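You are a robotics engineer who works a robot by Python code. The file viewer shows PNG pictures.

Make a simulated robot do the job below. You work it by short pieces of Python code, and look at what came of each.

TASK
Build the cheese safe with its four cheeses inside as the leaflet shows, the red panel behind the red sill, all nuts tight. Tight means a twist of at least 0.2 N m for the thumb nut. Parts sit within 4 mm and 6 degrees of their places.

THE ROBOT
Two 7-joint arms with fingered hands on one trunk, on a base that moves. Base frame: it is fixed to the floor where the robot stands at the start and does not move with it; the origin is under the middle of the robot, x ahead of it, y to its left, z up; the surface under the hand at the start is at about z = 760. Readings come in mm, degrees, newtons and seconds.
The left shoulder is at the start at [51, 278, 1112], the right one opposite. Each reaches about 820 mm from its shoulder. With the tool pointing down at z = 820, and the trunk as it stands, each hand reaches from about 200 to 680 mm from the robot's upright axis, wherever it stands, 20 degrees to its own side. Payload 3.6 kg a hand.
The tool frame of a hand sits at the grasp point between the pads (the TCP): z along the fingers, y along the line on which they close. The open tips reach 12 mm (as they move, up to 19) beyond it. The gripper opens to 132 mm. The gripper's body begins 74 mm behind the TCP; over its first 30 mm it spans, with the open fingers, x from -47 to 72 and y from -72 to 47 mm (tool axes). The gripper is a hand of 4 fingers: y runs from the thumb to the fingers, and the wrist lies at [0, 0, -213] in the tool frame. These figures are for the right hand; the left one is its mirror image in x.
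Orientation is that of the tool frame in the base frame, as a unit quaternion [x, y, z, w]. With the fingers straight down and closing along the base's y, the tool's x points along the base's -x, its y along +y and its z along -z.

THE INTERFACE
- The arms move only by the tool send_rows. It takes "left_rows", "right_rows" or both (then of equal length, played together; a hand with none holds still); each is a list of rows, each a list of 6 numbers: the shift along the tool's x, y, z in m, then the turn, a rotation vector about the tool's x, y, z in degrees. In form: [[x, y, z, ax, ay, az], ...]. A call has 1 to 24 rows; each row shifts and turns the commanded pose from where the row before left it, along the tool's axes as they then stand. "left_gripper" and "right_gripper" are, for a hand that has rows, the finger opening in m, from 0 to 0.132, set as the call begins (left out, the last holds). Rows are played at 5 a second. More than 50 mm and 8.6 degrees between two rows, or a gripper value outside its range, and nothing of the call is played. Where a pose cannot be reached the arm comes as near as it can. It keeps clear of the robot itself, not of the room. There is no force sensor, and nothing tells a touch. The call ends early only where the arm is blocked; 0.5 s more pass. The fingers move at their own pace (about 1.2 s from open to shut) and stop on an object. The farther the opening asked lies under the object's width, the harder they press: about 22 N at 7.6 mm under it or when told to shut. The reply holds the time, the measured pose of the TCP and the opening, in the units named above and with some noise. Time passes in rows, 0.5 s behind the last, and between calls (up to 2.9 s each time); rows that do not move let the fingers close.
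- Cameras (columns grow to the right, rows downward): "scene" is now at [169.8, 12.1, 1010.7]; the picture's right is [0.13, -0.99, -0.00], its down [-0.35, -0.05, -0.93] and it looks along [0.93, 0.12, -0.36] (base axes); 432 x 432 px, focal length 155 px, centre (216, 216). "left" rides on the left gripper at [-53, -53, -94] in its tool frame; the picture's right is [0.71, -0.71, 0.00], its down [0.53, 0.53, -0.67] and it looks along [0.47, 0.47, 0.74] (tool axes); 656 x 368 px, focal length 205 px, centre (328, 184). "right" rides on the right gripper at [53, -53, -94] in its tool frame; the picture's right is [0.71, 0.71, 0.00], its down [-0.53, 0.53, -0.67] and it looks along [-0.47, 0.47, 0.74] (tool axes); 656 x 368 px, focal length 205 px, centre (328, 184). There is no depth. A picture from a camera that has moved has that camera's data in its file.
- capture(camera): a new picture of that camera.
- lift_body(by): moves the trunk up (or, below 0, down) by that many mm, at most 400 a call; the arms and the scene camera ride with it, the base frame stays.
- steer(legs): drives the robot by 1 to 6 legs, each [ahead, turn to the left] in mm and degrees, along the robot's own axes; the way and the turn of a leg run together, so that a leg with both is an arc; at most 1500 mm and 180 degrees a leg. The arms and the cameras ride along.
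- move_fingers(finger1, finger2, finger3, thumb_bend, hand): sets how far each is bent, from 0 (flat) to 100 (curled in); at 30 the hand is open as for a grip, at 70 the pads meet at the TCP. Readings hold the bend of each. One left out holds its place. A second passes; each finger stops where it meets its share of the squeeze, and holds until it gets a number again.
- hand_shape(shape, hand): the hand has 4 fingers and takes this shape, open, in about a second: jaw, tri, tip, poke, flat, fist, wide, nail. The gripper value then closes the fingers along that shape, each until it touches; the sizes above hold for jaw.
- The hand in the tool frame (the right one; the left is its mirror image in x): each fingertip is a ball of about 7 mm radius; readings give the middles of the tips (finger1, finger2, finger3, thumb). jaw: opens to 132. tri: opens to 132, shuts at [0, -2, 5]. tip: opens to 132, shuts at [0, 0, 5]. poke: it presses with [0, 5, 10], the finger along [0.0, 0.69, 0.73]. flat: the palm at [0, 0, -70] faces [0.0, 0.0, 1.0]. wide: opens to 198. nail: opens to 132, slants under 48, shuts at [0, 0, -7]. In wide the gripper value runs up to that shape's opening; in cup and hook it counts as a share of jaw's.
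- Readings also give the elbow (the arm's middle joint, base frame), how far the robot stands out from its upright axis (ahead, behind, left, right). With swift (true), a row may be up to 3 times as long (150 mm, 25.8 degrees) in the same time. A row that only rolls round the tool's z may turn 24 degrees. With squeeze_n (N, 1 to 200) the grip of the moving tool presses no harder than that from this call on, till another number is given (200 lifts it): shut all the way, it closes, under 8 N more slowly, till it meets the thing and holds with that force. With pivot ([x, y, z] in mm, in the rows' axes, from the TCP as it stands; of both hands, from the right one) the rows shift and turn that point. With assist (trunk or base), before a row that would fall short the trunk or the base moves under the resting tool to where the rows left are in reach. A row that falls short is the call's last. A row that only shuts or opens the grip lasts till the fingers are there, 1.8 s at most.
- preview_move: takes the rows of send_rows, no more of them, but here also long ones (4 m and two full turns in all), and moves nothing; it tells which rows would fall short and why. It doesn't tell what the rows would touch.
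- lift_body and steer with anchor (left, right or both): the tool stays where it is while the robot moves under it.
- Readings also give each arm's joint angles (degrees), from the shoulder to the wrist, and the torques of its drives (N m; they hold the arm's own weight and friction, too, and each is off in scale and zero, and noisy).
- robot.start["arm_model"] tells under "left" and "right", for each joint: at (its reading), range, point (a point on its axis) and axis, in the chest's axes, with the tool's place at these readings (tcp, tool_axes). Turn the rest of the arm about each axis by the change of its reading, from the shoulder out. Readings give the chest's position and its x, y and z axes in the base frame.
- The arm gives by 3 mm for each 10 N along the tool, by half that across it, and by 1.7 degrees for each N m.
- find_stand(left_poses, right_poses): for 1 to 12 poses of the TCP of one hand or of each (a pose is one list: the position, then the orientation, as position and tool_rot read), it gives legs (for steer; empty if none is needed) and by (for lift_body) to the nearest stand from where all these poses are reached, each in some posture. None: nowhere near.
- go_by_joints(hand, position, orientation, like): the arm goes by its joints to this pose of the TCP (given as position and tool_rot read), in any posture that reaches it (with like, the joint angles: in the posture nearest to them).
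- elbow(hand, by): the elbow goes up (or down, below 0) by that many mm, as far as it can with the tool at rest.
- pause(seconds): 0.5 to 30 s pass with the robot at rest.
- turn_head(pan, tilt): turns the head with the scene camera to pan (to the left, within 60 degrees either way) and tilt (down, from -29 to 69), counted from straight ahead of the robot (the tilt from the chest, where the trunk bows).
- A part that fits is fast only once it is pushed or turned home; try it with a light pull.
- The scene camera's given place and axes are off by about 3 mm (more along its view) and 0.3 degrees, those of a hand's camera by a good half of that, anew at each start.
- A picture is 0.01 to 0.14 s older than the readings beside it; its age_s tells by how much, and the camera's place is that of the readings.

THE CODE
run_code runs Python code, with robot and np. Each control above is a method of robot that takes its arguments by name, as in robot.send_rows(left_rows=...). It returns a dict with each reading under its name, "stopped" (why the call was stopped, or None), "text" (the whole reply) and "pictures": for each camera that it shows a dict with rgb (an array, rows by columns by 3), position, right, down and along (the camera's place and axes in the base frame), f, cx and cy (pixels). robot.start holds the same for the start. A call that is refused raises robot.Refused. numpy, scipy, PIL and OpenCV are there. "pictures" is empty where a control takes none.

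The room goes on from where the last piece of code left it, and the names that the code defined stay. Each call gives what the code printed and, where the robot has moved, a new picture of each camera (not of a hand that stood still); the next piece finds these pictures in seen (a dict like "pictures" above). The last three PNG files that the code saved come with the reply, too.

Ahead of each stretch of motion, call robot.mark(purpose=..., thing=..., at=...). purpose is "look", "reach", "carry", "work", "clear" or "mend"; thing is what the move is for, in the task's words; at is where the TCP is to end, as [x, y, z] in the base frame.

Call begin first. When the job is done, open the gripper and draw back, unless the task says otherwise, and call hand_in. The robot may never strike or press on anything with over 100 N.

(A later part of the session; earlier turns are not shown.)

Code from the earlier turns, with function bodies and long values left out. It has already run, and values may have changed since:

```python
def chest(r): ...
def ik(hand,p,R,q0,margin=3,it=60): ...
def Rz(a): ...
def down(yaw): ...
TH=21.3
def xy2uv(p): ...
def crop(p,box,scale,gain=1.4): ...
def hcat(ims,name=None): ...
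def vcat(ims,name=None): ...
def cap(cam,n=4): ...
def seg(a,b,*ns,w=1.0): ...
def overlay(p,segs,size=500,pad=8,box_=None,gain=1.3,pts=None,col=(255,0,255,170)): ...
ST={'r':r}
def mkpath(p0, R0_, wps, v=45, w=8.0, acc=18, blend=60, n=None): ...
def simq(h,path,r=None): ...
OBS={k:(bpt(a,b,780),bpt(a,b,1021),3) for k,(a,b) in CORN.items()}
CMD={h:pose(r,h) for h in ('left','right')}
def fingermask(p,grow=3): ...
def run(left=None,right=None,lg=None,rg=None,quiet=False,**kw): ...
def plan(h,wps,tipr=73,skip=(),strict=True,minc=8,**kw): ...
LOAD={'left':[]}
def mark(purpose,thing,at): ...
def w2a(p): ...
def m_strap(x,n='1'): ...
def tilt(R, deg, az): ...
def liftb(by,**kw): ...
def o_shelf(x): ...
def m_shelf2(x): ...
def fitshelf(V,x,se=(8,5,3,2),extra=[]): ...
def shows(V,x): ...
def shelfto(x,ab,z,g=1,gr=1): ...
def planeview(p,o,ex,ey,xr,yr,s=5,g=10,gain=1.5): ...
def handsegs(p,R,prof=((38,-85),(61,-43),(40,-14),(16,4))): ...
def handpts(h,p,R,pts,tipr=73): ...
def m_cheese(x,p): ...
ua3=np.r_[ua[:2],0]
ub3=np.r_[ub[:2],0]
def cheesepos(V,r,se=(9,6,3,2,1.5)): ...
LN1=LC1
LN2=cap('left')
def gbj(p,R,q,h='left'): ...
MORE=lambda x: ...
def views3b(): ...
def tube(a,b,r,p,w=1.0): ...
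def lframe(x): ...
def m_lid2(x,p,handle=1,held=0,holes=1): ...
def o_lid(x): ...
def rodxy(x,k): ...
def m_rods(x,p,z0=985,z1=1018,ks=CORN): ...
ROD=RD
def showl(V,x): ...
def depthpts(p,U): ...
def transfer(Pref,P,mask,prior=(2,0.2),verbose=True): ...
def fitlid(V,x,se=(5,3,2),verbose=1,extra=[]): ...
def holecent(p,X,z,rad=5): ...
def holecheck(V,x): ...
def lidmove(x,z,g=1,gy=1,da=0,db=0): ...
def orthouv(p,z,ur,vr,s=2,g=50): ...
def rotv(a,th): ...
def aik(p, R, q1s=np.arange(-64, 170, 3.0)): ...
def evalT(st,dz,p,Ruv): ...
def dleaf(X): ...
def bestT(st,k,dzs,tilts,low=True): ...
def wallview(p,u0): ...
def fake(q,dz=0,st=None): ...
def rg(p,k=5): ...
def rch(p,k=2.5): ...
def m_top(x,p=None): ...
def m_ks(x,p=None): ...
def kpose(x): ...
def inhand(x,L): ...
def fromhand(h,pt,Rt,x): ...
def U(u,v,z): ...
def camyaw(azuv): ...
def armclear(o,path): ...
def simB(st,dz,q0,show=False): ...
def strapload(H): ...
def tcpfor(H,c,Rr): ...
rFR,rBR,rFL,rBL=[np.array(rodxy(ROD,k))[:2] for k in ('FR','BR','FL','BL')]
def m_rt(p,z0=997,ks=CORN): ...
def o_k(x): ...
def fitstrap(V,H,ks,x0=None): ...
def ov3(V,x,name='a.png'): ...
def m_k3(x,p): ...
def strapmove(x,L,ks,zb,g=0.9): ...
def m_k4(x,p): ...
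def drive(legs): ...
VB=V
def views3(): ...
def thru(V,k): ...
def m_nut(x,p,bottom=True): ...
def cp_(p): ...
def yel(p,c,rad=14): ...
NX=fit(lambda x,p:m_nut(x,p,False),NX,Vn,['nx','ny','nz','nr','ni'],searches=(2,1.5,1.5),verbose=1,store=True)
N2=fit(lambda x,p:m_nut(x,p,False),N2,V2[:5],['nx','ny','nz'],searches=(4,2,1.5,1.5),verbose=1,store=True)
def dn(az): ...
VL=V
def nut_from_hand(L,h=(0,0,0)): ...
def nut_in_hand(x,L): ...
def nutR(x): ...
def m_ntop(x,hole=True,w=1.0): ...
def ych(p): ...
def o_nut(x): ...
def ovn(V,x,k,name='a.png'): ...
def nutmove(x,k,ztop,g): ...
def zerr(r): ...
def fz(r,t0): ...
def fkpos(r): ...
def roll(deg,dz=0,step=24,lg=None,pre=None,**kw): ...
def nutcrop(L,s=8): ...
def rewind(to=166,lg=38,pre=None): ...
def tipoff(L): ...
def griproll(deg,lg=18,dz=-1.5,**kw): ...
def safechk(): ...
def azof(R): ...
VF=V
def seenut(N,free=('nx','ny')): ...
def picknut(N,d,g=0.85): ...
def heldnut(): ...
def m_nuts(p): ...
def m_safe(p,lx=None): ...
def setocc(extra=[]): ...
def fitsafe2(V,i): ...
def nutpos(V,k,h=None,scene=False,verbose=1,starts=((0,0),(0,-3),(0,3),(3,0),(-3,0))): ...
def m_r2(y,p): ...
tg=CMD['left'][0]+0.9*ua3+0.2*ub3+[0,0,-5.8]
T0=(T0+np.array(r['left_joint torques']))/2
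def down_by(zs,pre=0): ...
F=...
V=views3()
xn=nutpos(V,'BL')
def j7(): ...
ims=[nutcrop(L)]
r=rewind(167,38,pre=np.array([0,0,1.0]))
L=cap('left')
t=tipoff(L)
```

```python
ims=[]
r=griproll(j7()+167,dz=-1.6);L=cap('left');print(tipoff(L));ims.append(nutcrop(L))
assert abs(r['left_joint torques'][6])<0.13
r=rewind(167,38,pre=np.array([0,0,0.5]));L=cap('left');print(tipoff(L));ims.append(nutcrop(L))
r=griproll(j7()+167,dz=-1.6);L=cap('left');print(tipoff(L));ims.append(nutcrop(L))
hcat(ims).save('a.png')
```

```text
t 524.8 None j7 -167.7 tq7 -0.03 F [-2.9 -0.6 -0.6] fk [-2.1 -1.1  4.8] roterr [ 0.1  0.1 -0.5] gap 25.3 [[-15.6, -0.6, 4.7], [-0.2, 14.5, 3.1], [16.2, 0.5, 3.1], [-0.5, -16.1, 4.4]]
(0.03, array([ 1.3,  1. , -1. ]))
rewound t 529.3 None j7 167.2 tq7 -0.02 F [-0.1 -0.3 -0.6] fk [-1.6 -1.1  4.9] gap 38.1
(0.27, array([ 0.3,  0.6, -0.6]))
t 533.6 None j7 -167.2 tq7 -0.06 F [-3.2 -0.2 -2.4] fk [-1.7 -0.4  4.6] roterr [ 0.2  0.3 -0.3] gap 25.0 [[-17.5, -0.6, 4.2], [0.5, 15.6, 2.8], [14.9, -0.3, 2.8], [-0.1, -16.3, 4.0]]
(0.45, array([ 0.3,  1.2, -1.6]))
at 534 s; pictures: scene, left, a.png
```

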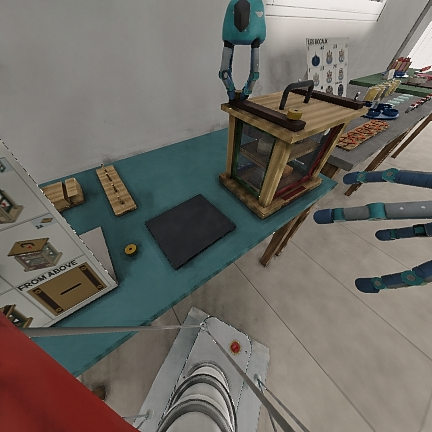

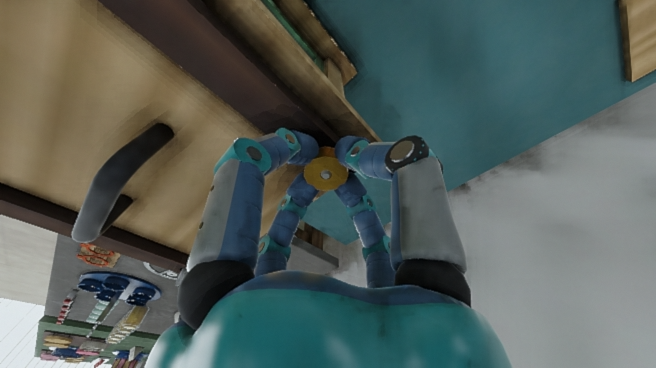

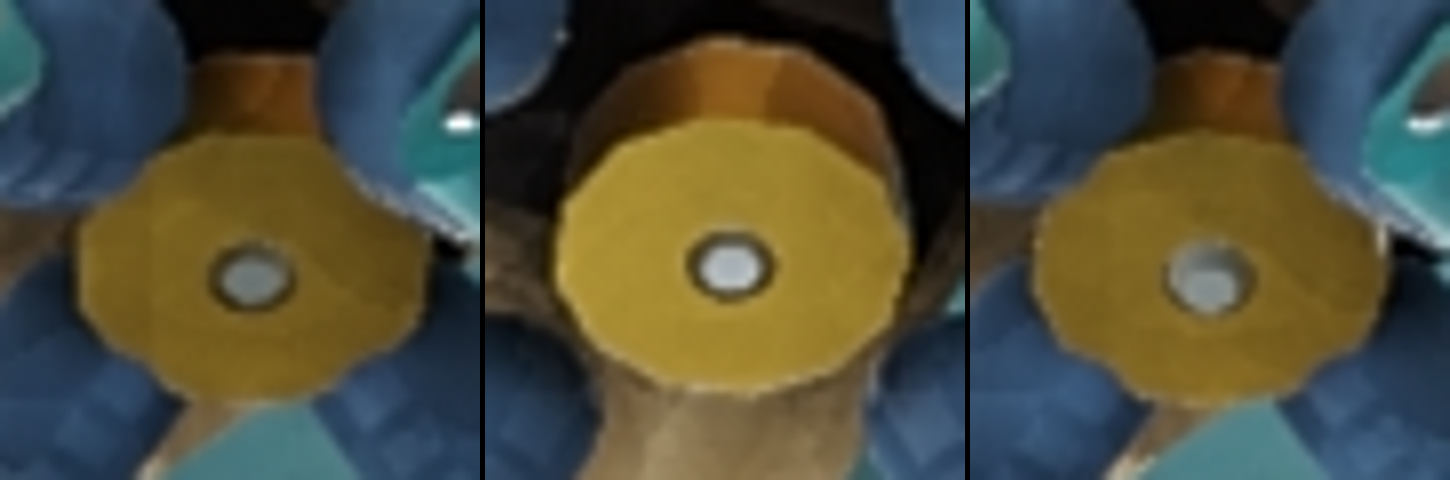

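```python
def tighten(first=90,lim=-150):
    r=griproll(first,lg=0,dz=-1.2);tq=[-r['left_joint torques'][6]]
    while tq[-1]<0.37 and j7()>lim and sum(t>0.12 for t in tq)<5:
        r=roll(20 if tq[-1]<0.12 else 10);tq.append(-r['left_joint torques'][6])
    print('torques',tq);return tq
r=rewind(60,38,pre=np.array([0,0,0.9]));L=cap('left');print(tipoff(L));ims=[nutcrop(L)]
tq=tighten(92);ims.append(nutcrop(cap('left')));hcat(ims).save('a.png');P=safechk()
```

```text
rewound t 537.3 None j7 60.7 tq7 0.05 F [-0.4  0.6  0. ] fk [-1.4  1.1  5. ] gap 38.9
(0.37, array([ 1.8,  1.8, -0.6]))
t 540.0 None j7 -32.1 tq7 -0.05 F [-2.6 -1.4 -0.5] fk [-2.3 -0.1  4.1] roterr [-0.1  0.2 -0.6] gap 22.3 [[-15.2, 0.2, 3.5], [0.1, 15.3, 4.1], [16.2, 0.4, 3.5], [-0.1, -14.8, 4.0]]
t 540.6 None [] j7 -51.6 tq7 -0.03 F [-1.8 -3.7 -1.8] fk [-2.9 -0.1  4. ] roterr [-0.3 -0.1 -0.6] gap 22.2 [[-15.2, 0.2, 3.5], [0.1, 15.3, 4.1], [16.2, 0.4, 3.5], [-0.1, -14.8, 4.0]]
t 541.2 None [] j7 -71.7 tq7 -0.07 F [-3.2 -2.3 -3.1] fk [-3.1 -0.1  4.2] roterr [-0.1  0.2 -0.4] gap 22.2 [[-15.0, 0.5, 4.5], [0.1, 15.3, 4.1], [16.2, 0.4, 3.5], [-0.1, -14.8, 4.0]]
t 542.0 None [] j7 -91.9 tq7 -0.08 F [-2.9 -1.9 -1.1] fk [-3.5 -0.1  3.5] roterr [-0.2  0.1 -0.7] gap 22.2 [[-15.0, 0.1, 3.9], [0.1, 15.3, 4.1], [16.2, 0.4, 3.5], [-0.1, -14.8, 4.0]]
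t 542.5 None [] j7 -111.4 tq7 -0.16 F [-3.2 -1.8 -1. ] fk [-3.6 -0.4  4.4] roterr [-0.2  0.3 -0.2] gap 22.2 [[-15.3, 0.4, 5.5], [0.1, 15.3, 4.1], [16.2, 0.4, 3.5], [-0.1, -14.8, 4.0]]
t 543.1 None [] j7 -121.3 tq7 -0.19 F [-3.1  0.6 -2. ] fk [-3.6 -0.4  4.1] roterr [-0.2  0.  -0.2] gap 22.2 [[-15.3, 0.4, 5.5], [0.1, 15.3, 4.1], [16.2, 0.4, 3.5], [-0.1, -14.8, 4.0]]
t 543.7 None [] j7 -131.3 tq7 -0.24 F [-2.8 -0.2 -2.5] fk [-3.4 -0.   4. ] roterr [-0.2  0.3 -0.1] gap 22.2 [[-15.3, 0.4, 5.5], [-0.1, 16.0, 5.2], [16.2, 0.4, 3.5], [-0.1, -14.8, 4.0]]
t 544.5 None [] j7 -141.2 tq7 -0.29 F [-2.5 -0.3 -1.1] fk [-4.2  0.2  3.9] roterr [-0.3  0.   0.1] gap 22.0 [[-15.3, 0.4, 5.5], [-0.1, 16.0, 5.2], [16.2, 0.4, 3.5], [-0.1, -14.8, 4.0]]
t 545.0 None [] j7 -151.1 tq7 -0.36 F [-3.3 -1.4 -0.8] fk [-3.5  0.2  4. ] roterr [-0.3  0.3  0.1] gap 22.0 [[-15.3, 0.4, 5.5], [-0.1, 16.0, 5.2], [16.2, 0.4, 3.5], [-0.1, -14.8, 4.0]]
torques [0.05, 0.03, 0.07, 0.08, 0.16, 0.19, 0.24, 0.29, 0.36]
da=0.27(0.19), db=-0.27(0.27), dy=-0.11(0.08)
  res [(1064, 0.23)]
at 545 s; pictures: scene, left, a.png
```

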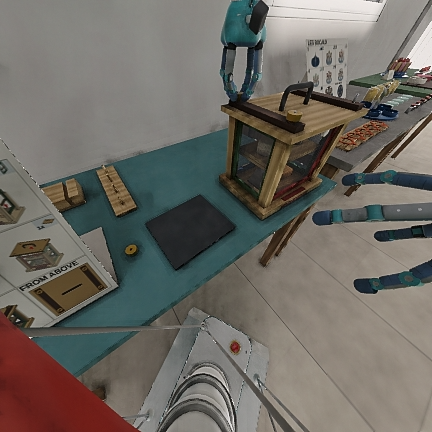

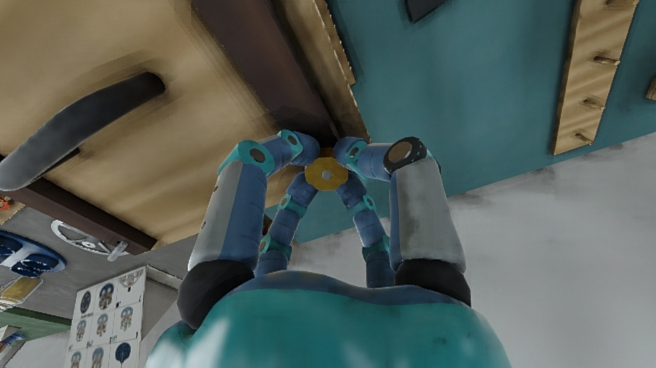

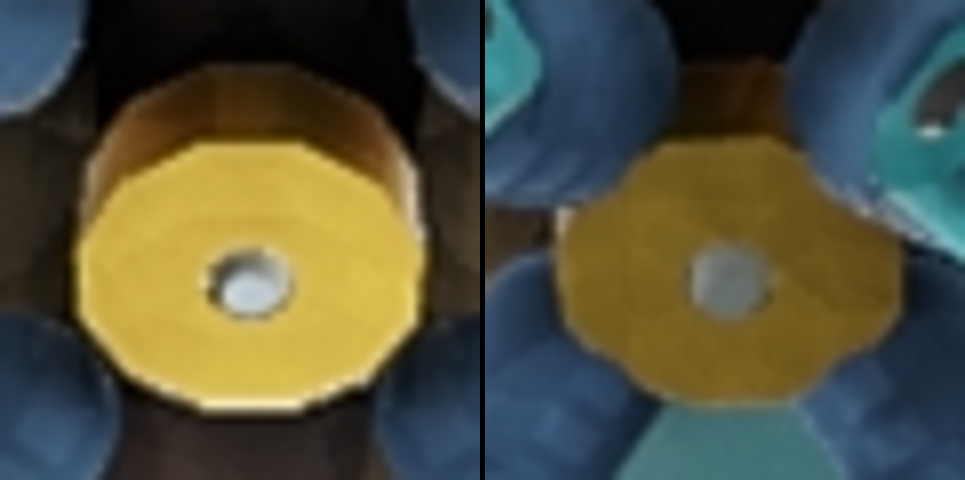

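```python
NUTTED=['FL','BL'];LOAD['left']=[];OBS['nutBL']=(np.r_[rBL,1012],np.r_[rBL,1013],14)
p0,R0=CMD['left'];az0=azof(R0);print(az0,ST['r']['left_joint angles'])
n2=np.array([N2['nx'],N2['ny'],0])
for dz in (-100,-50,0):
  for azp in (300,):
    ps=p0+[0,0,40+dz+100];f=fake(ST['r']['left_joint angles'],dz+100)
    pa=mkpath(ps,R0,[(U(680,-280,1040+(dz+100)*.5),dn(185)),(U(790,-20,950),dn(230)),(U(740,330,865),dn(285)),(n2+[0,0,810],dn(azp),25),(n2+[0,0,775],None,10)],blend=150,v=50,acc=24)
    o=simq('left',pa,f);print(dz,len(pa),armclear(o,pa),max(a[1] for a in o));print(np.round([a[0] for a in o[-14::2]+[o[-1]]]),xy2uv(o[-1][2][3]))
st=(93.2,5.9,-61.2)
for dz in (-100,0):
    q,E,mg,cl=evalT(st,dz,np.array([634,368,775.]),down(0));k=(q[:,5]>0)&(cl>-10)
    print(dz);print(np.round(np.c_[q[k,:6],mg[k],E[k]])[::3])
```

```text
149.70000000000002 [83.1, 34.5, -73.6, 61.4, -90.2, 87.0, -151.1]
-100 28 (9, 'tip') 0.29579745791437606
[[  33.  113.  -86.  100.  -66.   38. -105.]
 [  28.  116.  -98.   97.  -47.   27. -115.]
 [  27.  113. -113.   91.  -12.   21. -140.]
 [  26.  110. -121.   93.   14.   18. -160.]
 [ -52.  106.  -45.   96.   32.   13. -172.]
 [ -57.  101.  -38.   96.   30.    9. -170.]
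 [ -48.   98.  -47.   94.   25.    8. -166.]
 [ -45.   96.  -50.   93.   23.    7. -165.]] [ 591.9  318.6 1269.9]
-50 28 (9, 'tip') 0.27679423975403683
[[  27.  106.  -84.   95.  -69.   34. -103.]
 [  18.  108.  -90.   92.  -46.   23. -116.]
 [   4.  104.  -92.   86.   -7.   19. -143.]
 [  -6.  102.  -87.   87.   13.   16. -157.]
 [ -20.   99.  -76.   89.   31.   11. -172.]
 [ -32.   94.  -63.   89.   31.    8. -172.]
 [ -28.   90.  -67.   86.   29.    8. -170.]
 [ -26.   89.  -68.   84.   28.    8. -170.]] [ 594.1  316.2 1269.9]
0 28 (9, 'tip') 0.2773182706801518
[[  22.   98.  -81.   89.  -72.   32. -103.]
 [   9.   99.  -82.   85.  -50.   22. -113.]
 [ -10.   95.  -74.   78.  -21.   19. -132.]
 [ -19.   92.  -69.   78.  -12.   15. -137.]
 [ -26.   88.  -63.   80.   -7.   10. -139.]
 [ -29.   84.  -61.   79.   -5.    8. -140.]
 [ -26.   80.  -64.   75.   -6.    8. -139.]
 [ -25.   79.  -65.   73.   -6.    9. -139.]] [ 576.6  324.9 1268.3]
-100
[[ 125.  129.  147.   85.  -31.   10.    0.  566.  333. 1267.]
 [ 134.  126.  134.   85.   -1.    9.   13.  579.  319. 1268.]
 [ 143.  125.  122.   84.   21.   10.   22.  588.  309. 1268.]
 [ 152.  124.  110.   84.   36.   11.   18.  595.  300. 1267.]
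 [ 161.  123.   99.   84.   47.   12.    9.  600.  293. 1265.]
 [ -64.   86.  -18.   92.  -67.   13.    2.  552.  369. 1266.]
 [ -55.   93.  -34.   92.  -28.    7.   11.  578.  342. 1271.]
 [ -46.   96.  -47.   93.   11.    6.   20.  590.  327. 1271.]
 [ -37.   97.  -59.   93.   36.    8.   29.  599.  316. 1270.]
 [ -28.   98.  -70.   93.   50.    9.   38.  605.  307. 1269.]
 [ -19.   99.  -81.   94.   58.   11.   47.  610.  299. 1268.]
 [ -10.   99.  -92.   94.   64.   13.   48.  615.  291. 1266.]
 [  -1.   99. -103.   94.   68.   14.   44.  620.  283. 1264.]
 [   8.   98. -113.   93.   72.   16.   34.  625.  275. 1262.]
 [  17.   97. -125.   93.   76.   19.   22.  630.  265. 1258.]
 [  26.   95. -137.   93.   80.   22.   10.  637.  252. 1253.]]
0
[[ 152.  146.  126.   59.  -30.   15.    1.  544.  320. 1259.]
 [ 161.  144.  108.   58.    3.   14.    3.  562.  302. 1260.]
 [ -46.   61.  -14.   72.  -91.   29.   20.  493.  388. 1240.]
 [ -37.   73.  -41.   72.  -63.   14.   29.  546.  358. 1264.]
 [ -28.   78.  -59.   73.  -28.    9.   38.  570.  336. 1269.]
 [ -19.   80.  -74.   73.   17.    8.   47.  586.  317. 1269.]
 [ -10.   80.  -89.   73.   48.   11.   56.  599.  299. 1267.]
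 [  -1.   80. -103.   73.   65.   15.   44.  610.  280. 1263.]
 [   8.   78. -118.   73.   77.   21.   29.  619.  258. 1255.]
 [  17.   74. -135.   72.   88.   28.   12.  627.  231. 1243.]]
at 545 s; pictures: none, as the robot has not moved
```

```python
def m_leaf(y,p):
    a=U(y['u0'],y['v0'],762);b=U(y['u1'],y['v1'],1025);return [seg(a+(b-a)*.05,a+(b-a)*y.get('f',.9))]
Ps=cap('scene');vs_=[cp_(VB[0]),cp_(VB[1]),cp_(Ps),cp_(VL[0]),cp_(LN1),cp_(LN2),cp_(VF[0])]
y=dict(u0=390,v0=-2,u1=540,v1=0);ims=[]
for p in vs_:
    ims.append(overlay(p,m_leaf(dict(y,f=1),p)+m_ntop(NX)+[seg(U(390,-2,762),U(588,-2,762))],520,25))
vcat([hcat(ims[:4]),hcat(ims[4:])]).save('a.png');print(xy2uv([NX['nx'],NX['ny']]))
n1=np.array([NX['nx'],NX['ny'],0])
for nm_,st in (('A',(100,-228,-60)),('A2',(-20,-300,-60)),('A3',(40,-260,-60)),('A4',(60,-200,-45))):
    f=fake([78,20,-78,70,-97,80,-100],0,st);c,Rc=chest(f);ps=U(354,-633,1060);q,e=ik('left',Rc.T@(ps-c),Rc.T@dn(180),f['left_joint angles'],it=200);f['left_joint angles']=list(q)
    Rn=tilt(dn(277),10,TH+90)
    pa=mkpath(ps,dn(180),[(U(440,-520,1085),dn(195)),(U(560,-330,1075),dn(225)),(U(520,-170,900),Rn),(U(455,-70,815),Rn,25),(n1+[0,0,775],None,10)],blend=120,v=50,acc=24)
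    o=simq('left',pa,f);Q=np.array([a[0] for a in o]);print(nm_,np.round(q),round(e,1),len(pa),armclear(o,pa),round(max(a[1] for a in o),1),'end',np.round(Q[-1]),'min',np.round(Q.min(0)),'max',np.round(Q.max(0)),'step',np.round(abs(np.diff(Q,axis=0)).max()),xy2uv(o[-1][2][3]))
```

```text
[455.2 -50.3   0. ]
A [ 81.  19. -78.  73. -97.  83. -96.] 0.0 26 (16, 'finger') 0.3 end [   7.   69.  -93.  114. -163.   51.   13.] min [   7.   21.  -93.   76. -163.   51.  -94.] max [ 80.  87. -74. 136. -97.  84.  13.] step 11.0 [ 611.    11.9 1207.6]
A2 [  75.   42.  -77.   91.  -96.   81. -101.] 0.0 26 (16, 'finger') 0.3 end [   6.   80.  -92.  100. -151.   27.   -2.] min [   6.   44.  -93.   93. -151.   27. -100.] max [ 74. 103. -74. 122. -92.  81.  -2.] step 10.0 [ 505.8  -40.6 1265.9]
A3 [ 78.  30. -78.  83. -97.  82. -98.] 0.1 26 (16, 'finger') 0.3 end [   7.   76.  -92.  109. -158.   39.    6.] min [   7.   32.  -92.   85. -158.   39.  -96.] max [ 77.  96. -74. 130. -96.  82.   6.] step 10.0 [ 561.1   -7.7 1242.1]
A4 [  92.  -20.  -78.    5.  -88.   81. -140.] 11.2 26 (16, 'finger') 166.3 end [  32.   15.  -18.    2. -151.   72.  -91.] min [  32.  -18.  -78.    2. -151.   72. -139.] max [ 92.  15. -18.  11. -88. 104. -84.] step 9.0 [ 450.4 -118.7 1104.1]
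at 545 s; pictures: a.png
```

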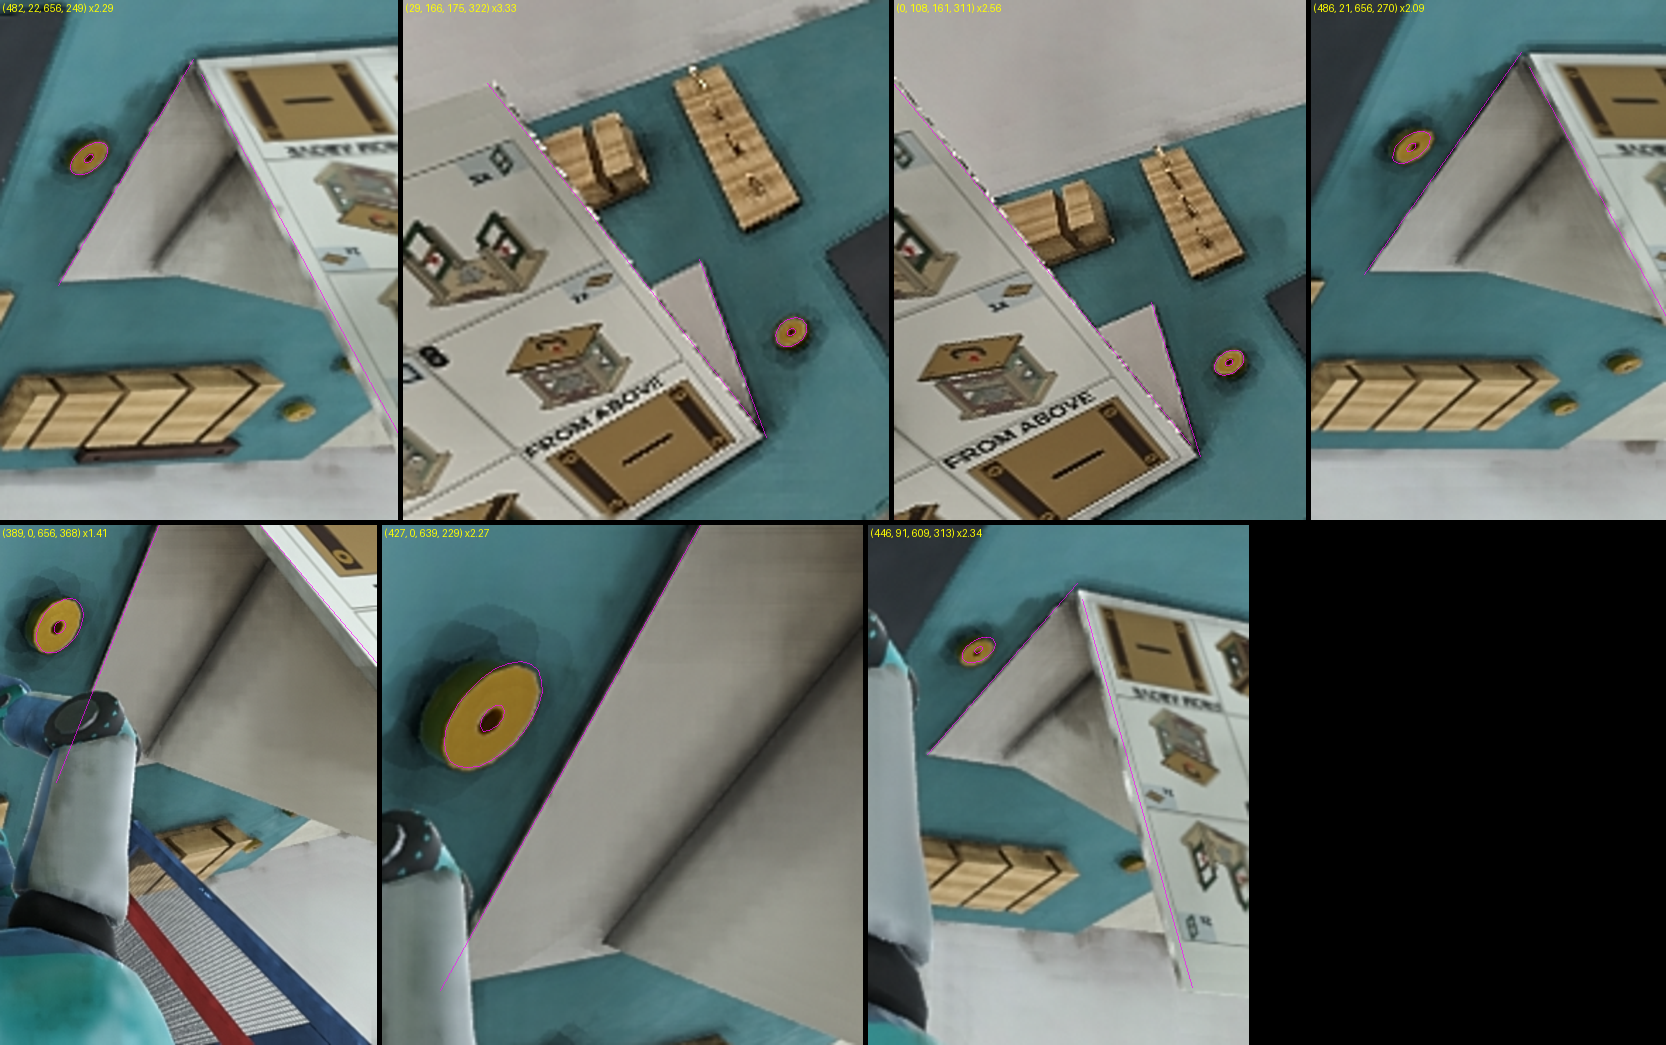

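```python
OBS['leafside']=(U(540,-2,1025),U(390,-2,764),3)
mark('clear','thumb nut',p0+[0,0,100])
r=run([CMD['left']],lg=42,quiet=True);print(r['left_finger_gap']);assert r['left_finger_gap']>36
r=liftb(100)
VF2=views3()
mark('reach','thumb nut',n2+[0,0,775])
wp=[(U(680,-280,1080),dn(190)),(U(790,-20,950),dn(250)),(U(740,330,865),dn(315)),(n2+U(4,2,812),dn(330),25)]
pa=plan('left',wp,tipr=27,minc=8,blend=150,v=50,acc=24,w=8.4)
o=simq('left',pa);print(armclear(o,pa));print(np.round([a[0] for a in o[::2]+[o[-1]]]))
hcat([crop(VF2[0],(128,0,528,260),2.5,1.4),crop(VF2[1],(215,100,375,200),6,1.4)]).save('b.png')
```

```text
41.7
None [] chest [85.9, 35.7, 1340.6] [0.0016, -0.0013, 1.0] 548.1
left [ 640.1 -201.3 1119.4] moved [ 0.7 -1.1 99.8] rot err [-0.2  0.3 -0.1] [83.6, 34.3, -75.4, 60.4, -88.7, 86.2, -152.1]
right [ 286.7 -255.2 1040.8] moved [ 0.2  0.  99.6] rot err [-0.3  0.2  0.1] [46.3, 54.7, -66.9, 131.2, 52.7, -54.4, -29.3]
left 27 rows; ik err 0.2 end q [ -30.    85.5  -61.2   80.3   -1.1    7.9 -113.3] elbow [ 425.9  517.1 1306.1] near {}
(20, 'finger')
[[  83.   36.  -76.   62.  -89.   86. -150.]
 [  79.   47.  -76.   71.  -89.   84. -138.]
 [  73.   58.  -75.   78.  -89.   81. -128.]
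 [  67.   67.  -75.   83.  -89.   76. -117.]
 [  59.   76.  -76.   87.  -89.   69. -106.]
 [  51.   83.  -77.   88.  -87.   61.  -97.]
 [  43.   89.  -79.   89.  -85.   52.  -89.]
 [  34.   94.  -81.   89.  -80.   42.  -82.]
 [  24.   98.  -84.   89.  -70.   31.  -78.]
 [  12.   99.  -85.   85.  -49.   21.  -86.]
 [  -6.   96.  -77.   78.  -21.   19. -103.]
 [ -16.   92.  -72.   77.  -10.   16. -108.]
 [ -24.   89.  -66.   79.   -4.   11. -111.]
 [ -30.   86.  -61.   80.   -1.    8. -113.]
 [ -30.   86.  -61.   80.   -1.    8. -113.]]
at 548 s; pictures: scene, right, left, b.png
```

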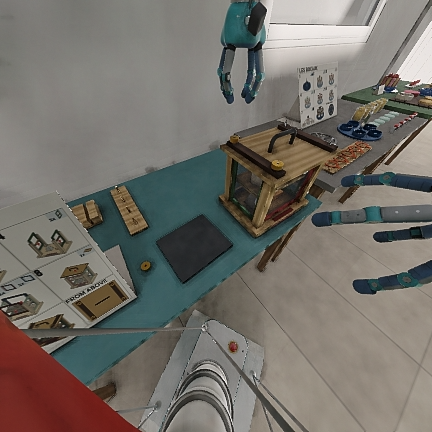

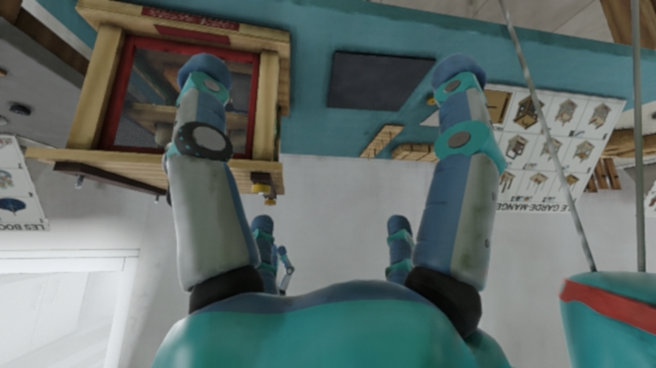

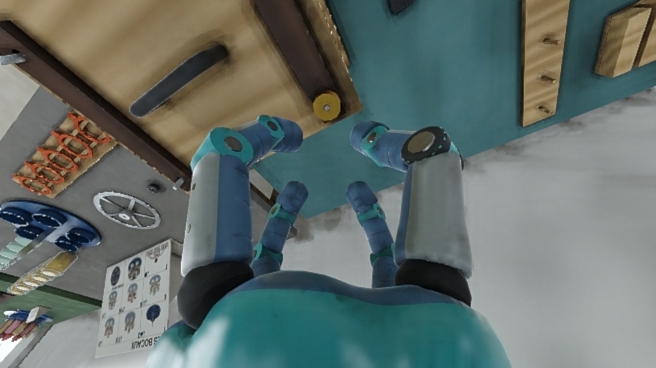

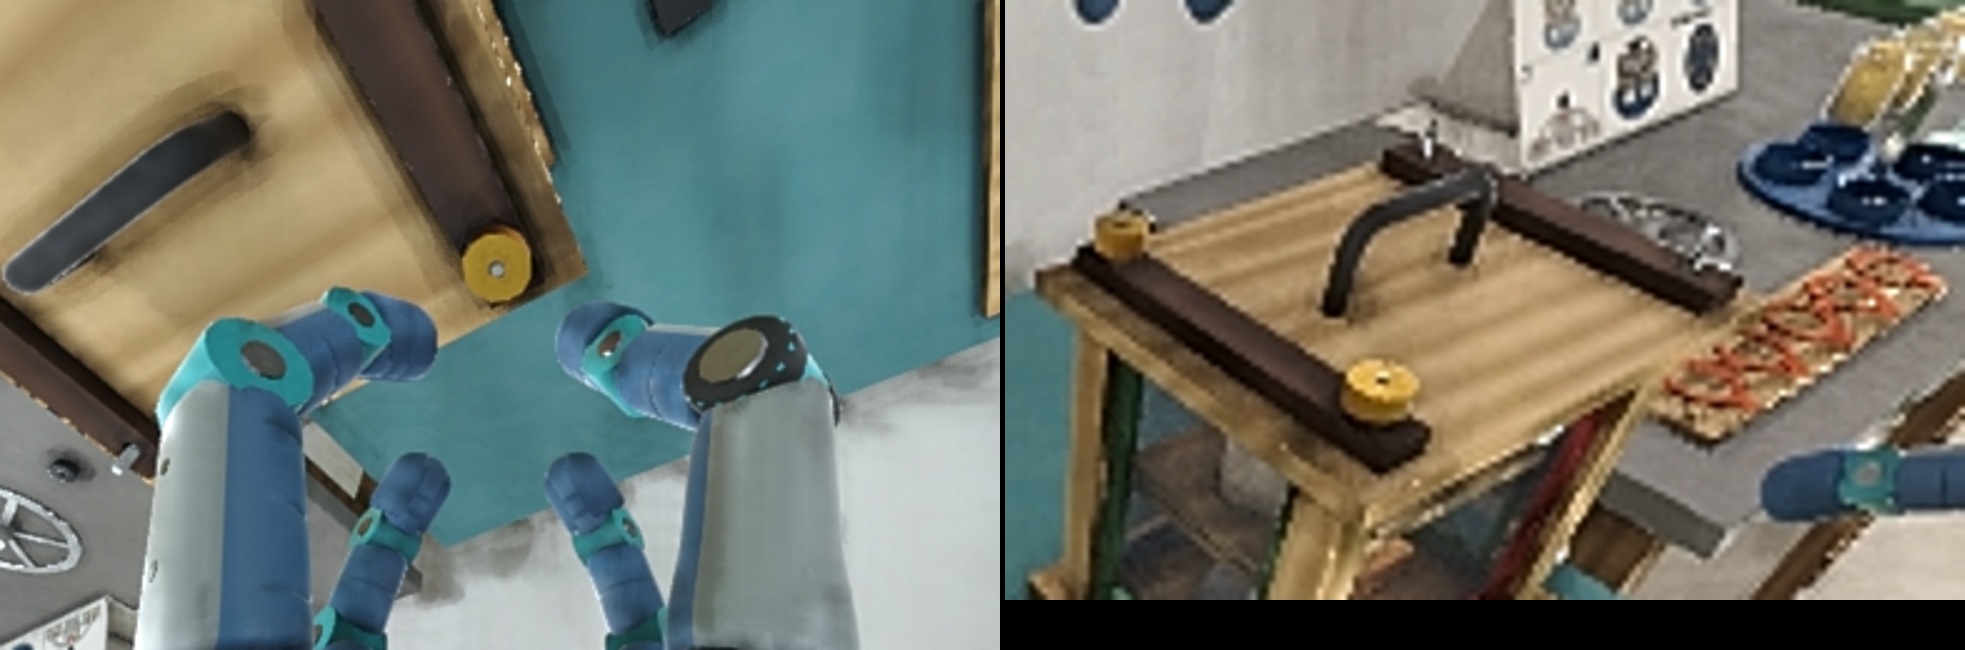

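```python
wp=[(U(680,-280,1080),dn(188)),(U(780,-20,950),dn(245)),(U(735,320,860),dn(310)),(n2+U(14,3,815),dn(326),35)]
pa=plan('left',wp,tipr=27,minc=8,blend=150,v=49.5,acc=28,w=8.5)
o=simq('left',pa);print(armclear(o,pa),np.abs(np.diff([a[0] for a in o],axis=0)).max(0).round())
r=run(pa);print('elbow uv',xy2uv(r['left_elbow']))
N2['nz']=774.3;La,N2,d=seenut(N2)
pb=[(CMD['left'][0]+d*f,CMD['left'][1]) for f in (.3,.6,1)];ob=simq('left',pb);print([np.round(a[0]) for a in ob],armclear(ob,pb))
P_,rad,nm=handpts('left',*pb[-1],ob[-1][2],27);dd=dleaf(P_@Rz(TH))-rad;print({n:round(min(dd[i] for i in range(len(nm)) if nm[i]==n)) for n in set(nm)})
overlay(La,m_nut(N2,La)+[seg(U(540,0,1025),U(540,414,1025)),seg(U(588,200,762),U(588,414,762)),seg(U(585,330,765),U(530,330,1000))],1300,box_=(0,0,656,368)).save('a.png')
```

```text
left 24 rows; ik err 0.3 end q [ -29.3   85.9  -61.4   78.8   -3.8    9.7 -114.3] elbow [ 428.3  515.9 1306.9] near {}
(29, 'finger') [10.  7.  5.  5. 16.  6. 10.]
t=553.8 left pos [475.9 581.3 812.5] yaw 31.94 err [ 6.8 -0.  -2.5] [-0.11, -0.03, -0.36] gap 41.7 stopped None
   q [-28.6, 86.1, -61.4, 78.1, -6.8, 10.4, -111.3] elbow [430.7, 513.1, 1304.3] chest [86.3, 37.1, 1338.8] tq [-2.27, 12.47, 1.63, -0.91, -0.26, 0.11, 0.07]
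elbow uv [ 587.7  321.6 1304.3]
nx=460.32(0.19), ny=572.02(0.18)
  res [(54, 0.14)]
[478.  582.  810.4] [-17.7  -9.9 -36.1]
[array([ -29.,   84.,  -61.,   79.,   -7.,    9., -112.]), array([ -28.,   82.,  -62.,   77.,   -7.,    8., -112.]), array([ -27.,   80.,  -63.,   76.,   -8.,    7., -112.])] (6, 'tip')
{'palm': 23, 'wrist': 32, 'finger': 19, 'camera': 100, 'forearm': 28, 'upper': 199, 'tip': 8}
at 554 s; pictures: scene, left, a.png
```

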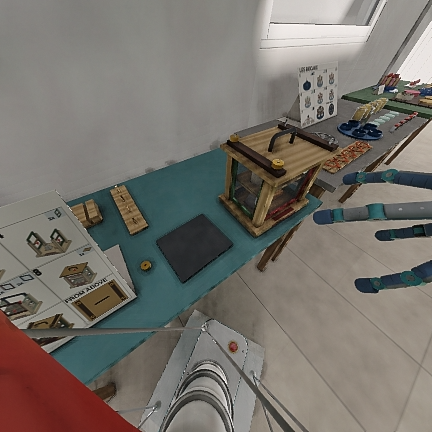

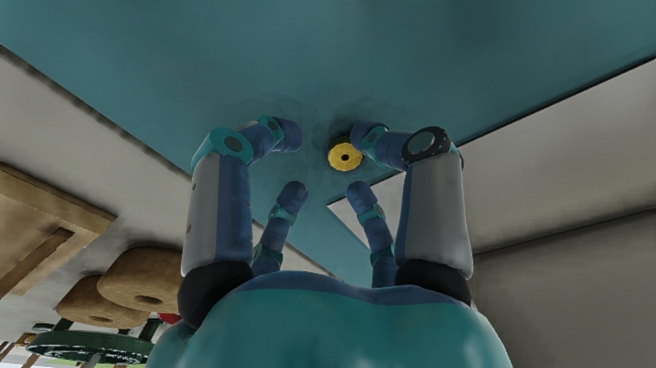

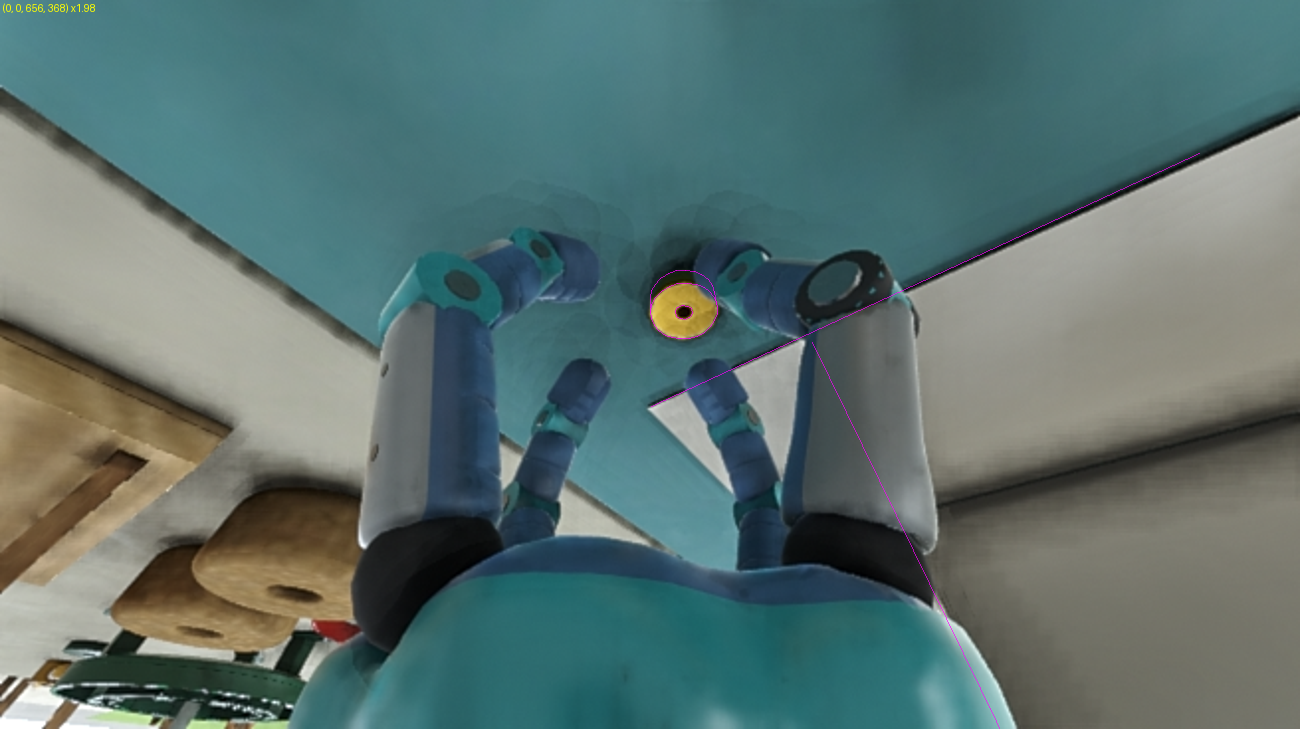

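```python
picknut(N2,d,0.93)
mark('carry','thumb nut',np.r_[rBR,1021])
r=run(mkpath(*CMD['left'],[(CMD['left'][0]+U(5,0,30),None,12)]))
HN=heldnut();LOAD['left']=[(0,0,5,13)]
# where is the aisle free?
hcat([orthouv(VF[0],0,(-1500,500),(-1500,1000),0.35,250),orthouv(VF2[1],0,(-1500,500),(-1500,1000),0.35,250)]).save('b.png')
```

```text
t=555.5 left pos [455.9 572.4 777.3] yaw 31.94 err [ 3.3  0.3 -2.5] [-0.14, 0.08, -0.36] gap 41.7 stopped None
   q [-26.4, 80.3, -63.4, 75.2, -8.7, 7.8, -111.3] elbow [420.4, 516.2, 1274.1] chest [86.2, 37.1, 1338.8] tq [-3.36, 12.37, 2.02, -0.23, -0.16, -0.05, -0.02]
nx=457.63(0.54), ny=571.85(0.17), nz=775.27(0.73)
  res [(75, 0.11)]
[457.3 571.3 777.4] [ 0.3  0.6 -2.1]
in hand [-0.8 -0.3  2.1]
21.5 [[-18.5, 0.4, 3.5], [0.8, 16.4, 4.8], [16.2, 0.5, 4.8], [-0.1, -15.6, 4.6]]
t=558.0 left pos [461.  573.5 808.2] yaw 31.94 err [ 3.7 -0.4 -1.6] [-0.11, -0.03, -0.36] gap 22.2 stopped None
   q [-31.0, 85.6, -59.5, 81.0, -7.7, 7.6, -111.3] elbow [425.0, 520.9, 1306.7] chest [86.3, 37.1, 1338.8] tq [-3.24, 11.66, 1.94, -0.56, -0.18, 0.15, -0.02]
nx=461.60(1.23), ny=575.86(0.39), nz=805.26(1.63), ntx=-0.18(2.47), nty=0.64(1.76)
  res [(41, 0.14)]
(array([0.4, 2.1, 2.4]), array([-0.5, -0.1]))
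at 558 s; pictures: scene, left, a.png, b.png
```

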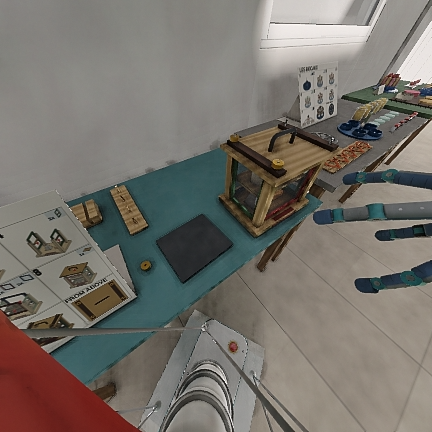

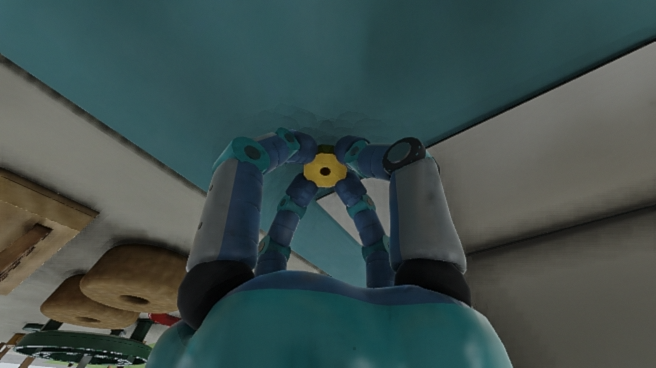

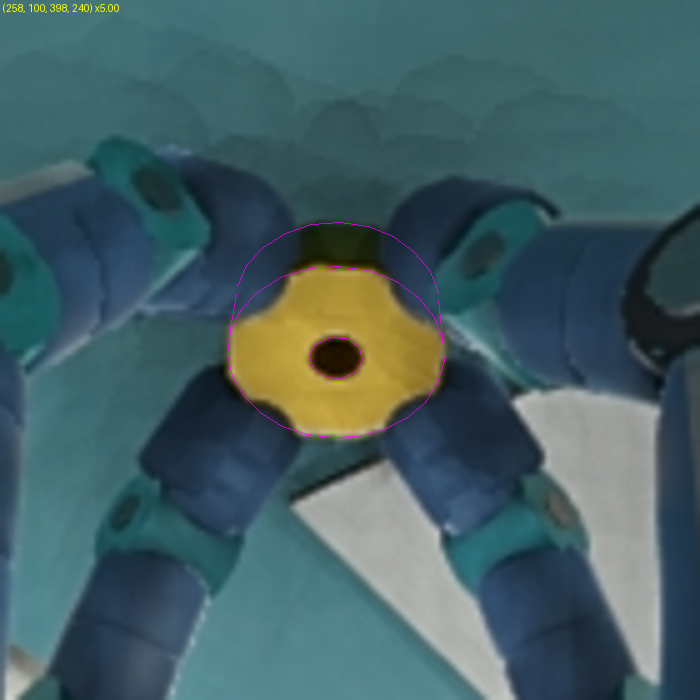

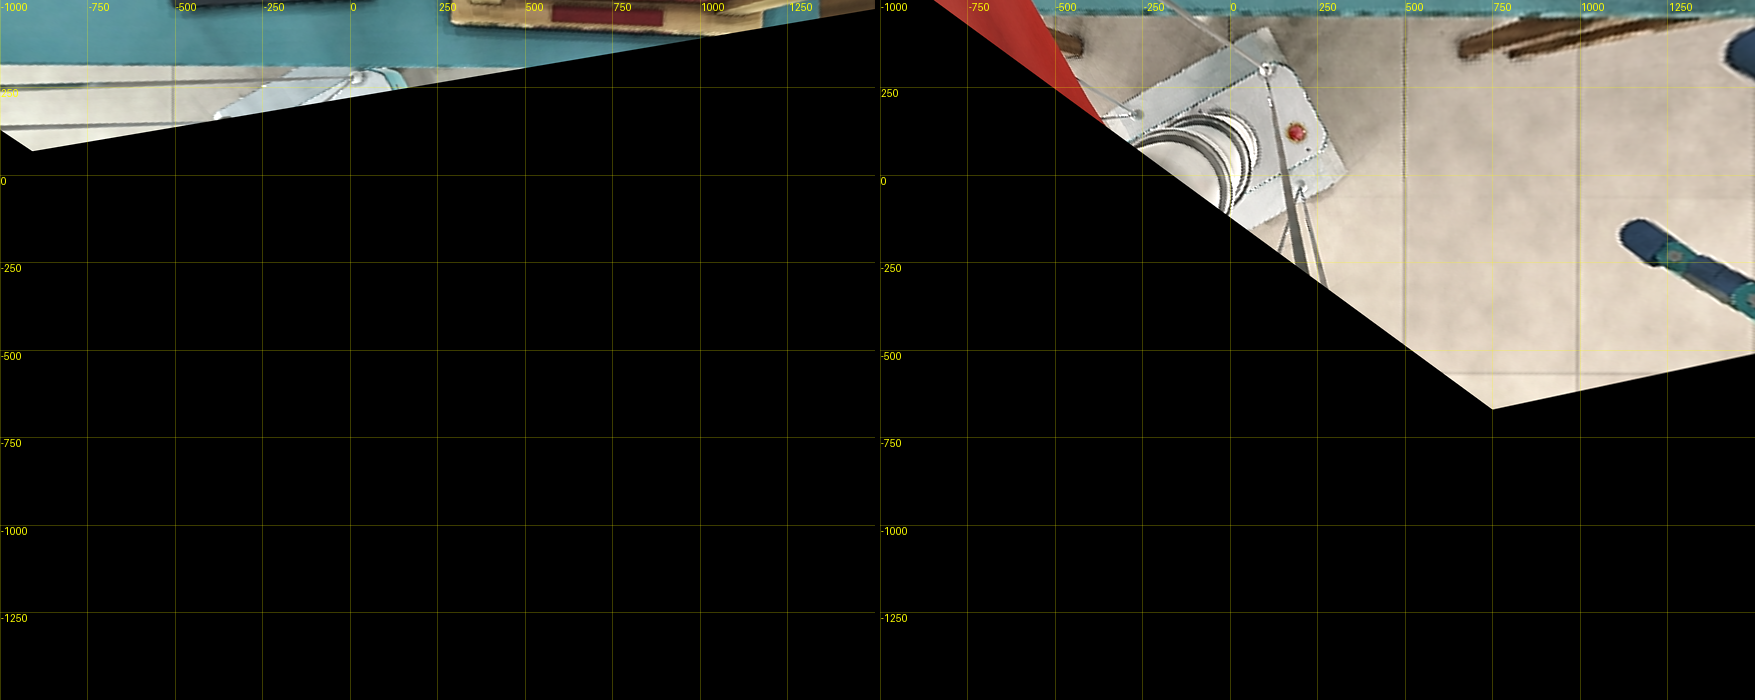

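```python
wp=[(U(740,320,870),dn(335),35,60),(U(780,-20,970),dn(30)),(U(606,-349,1078),dn(106))]
pa=plan('left',wp,tipr=17,minc=8,blend=150,v=49.5,acc=26,w=8.4)
o=simq('left',pa);print(armclear(o,pa),np.abs(np.diff([a[0] for a in o],axis=0)).max(0).round(),np.round([a[0] for a in o[::4]]))
assert o[-1][0][6]<169 and max(a[0][2] for a in o)<0
r=run(pa)
HN2=heldnut()
```

```text
left 22 rows; ik err 0.2 end q [  90.1   48.9 -103.1   71.8  -71.5   67.1  157.5] elbow [ 595.8  147.9 1394.6] near {}
(21, 'finger') [17.  6. 12.  5. 16.  5. 26.] [[ -30.   87.  -61.   82.   -7.    8. -110.]
 [   5.   98.  -89.   82.  -20.   18.  -74.]
 [  53.   99. -112.   93.  -70.   30.   16.]
 [  71.   88. -109.   94.  -80.   48.   71.]
 [  82.   72. -106.   91.  -79.   58.  120.]
 [  90.   51. -103.   74.  -72.   66.  156.]]
t=563.6 left pos [ 690.6 -105.9 1080.4] yaw -188.02 err [-0.8 -0.9  2.4] [-0.46, -0.08, -0.32] gap 22.1 stopped None
   q [89.1, 49.6, -101.2, 72.4, -72.9, 67.6, 157.6] elbow [594.9, 152.0, 1393.0] chest [85.9, 35.7, 1343.3] tq [15.51, 4.74, 6.38, -0.75, -0.2, 0.07, 0.01]
nx=695.00(0.68), ny=-107.71(0.91), nz=1077.38(1.43), ntx=-1.46(1.92), nty=-0.04(2.26)
  res [(43, 0.2)]
(array([1.4, 2.6, 4. ]), array([-0.2, -1.1]))
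at 564 s; pictures: scene, left, a.png
```

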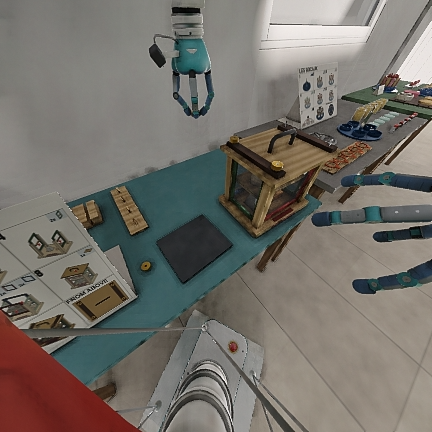

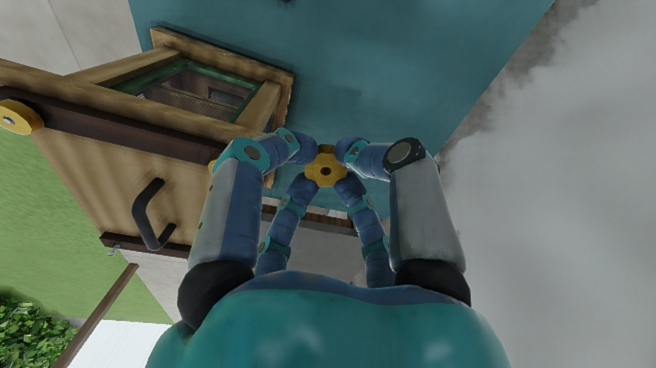

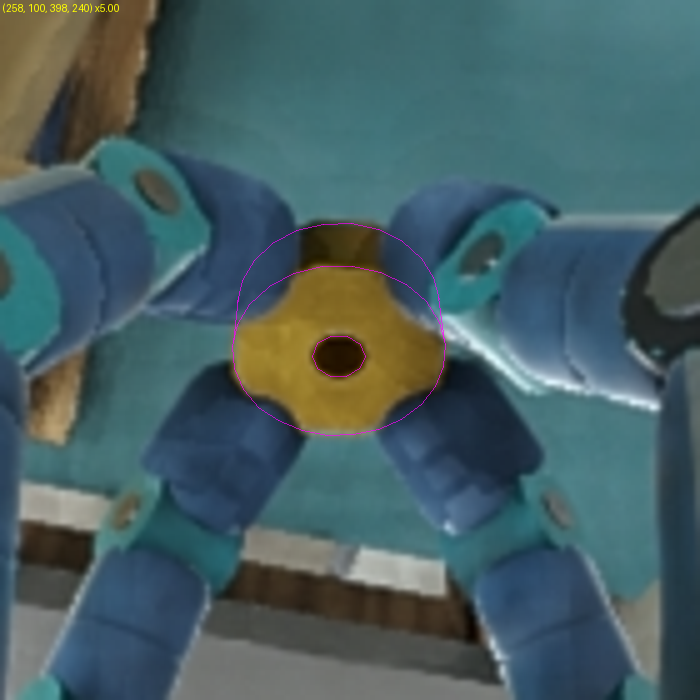

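```python
r=drive([[0,-46.5],[305,0],[0,47.5]])
V=views3();V[0]['mask']=fingermask(V[0],2);HN=np.array([-0.1,1.2,1.2])
xn=nutpos(V,'BR');overlay(V[0],m_safe(V[0])+m_ntop(xn),1400,box_=(0,0,656,368)).save('b.png')
```

```text
None [] base [  86.6 -267.2  -39.9] uv [ -16.4 -280.4] -61.2 570.7
left [ 696.2 -412.7 1080.5] [ 499. -637. 1080.] rot err [-0.5 -0.2 -0.2] [89.2, 49.7, -101.2, 72.5, -73.0, 67.6, 157.6]
right [ 290.  -562.1 1042.3] [  66. -629. 1042.] rot err [-0.2  0.2 -0. ] [46.3, 54.8, -66.9, 131.1, 52.7, -54.3, -29.4]

  res [(577, 0.29)]
   view 0 left [-0.05, -2.61, -0.05, -0.43, -0.05, -0.38]
BR nut top - rod tip (a,b,z): [-15.15, 2.81, 56.06] inhand [0.43, 1.07, 1.18]
at 571 s; pictures: scene, right, left, b.png
```

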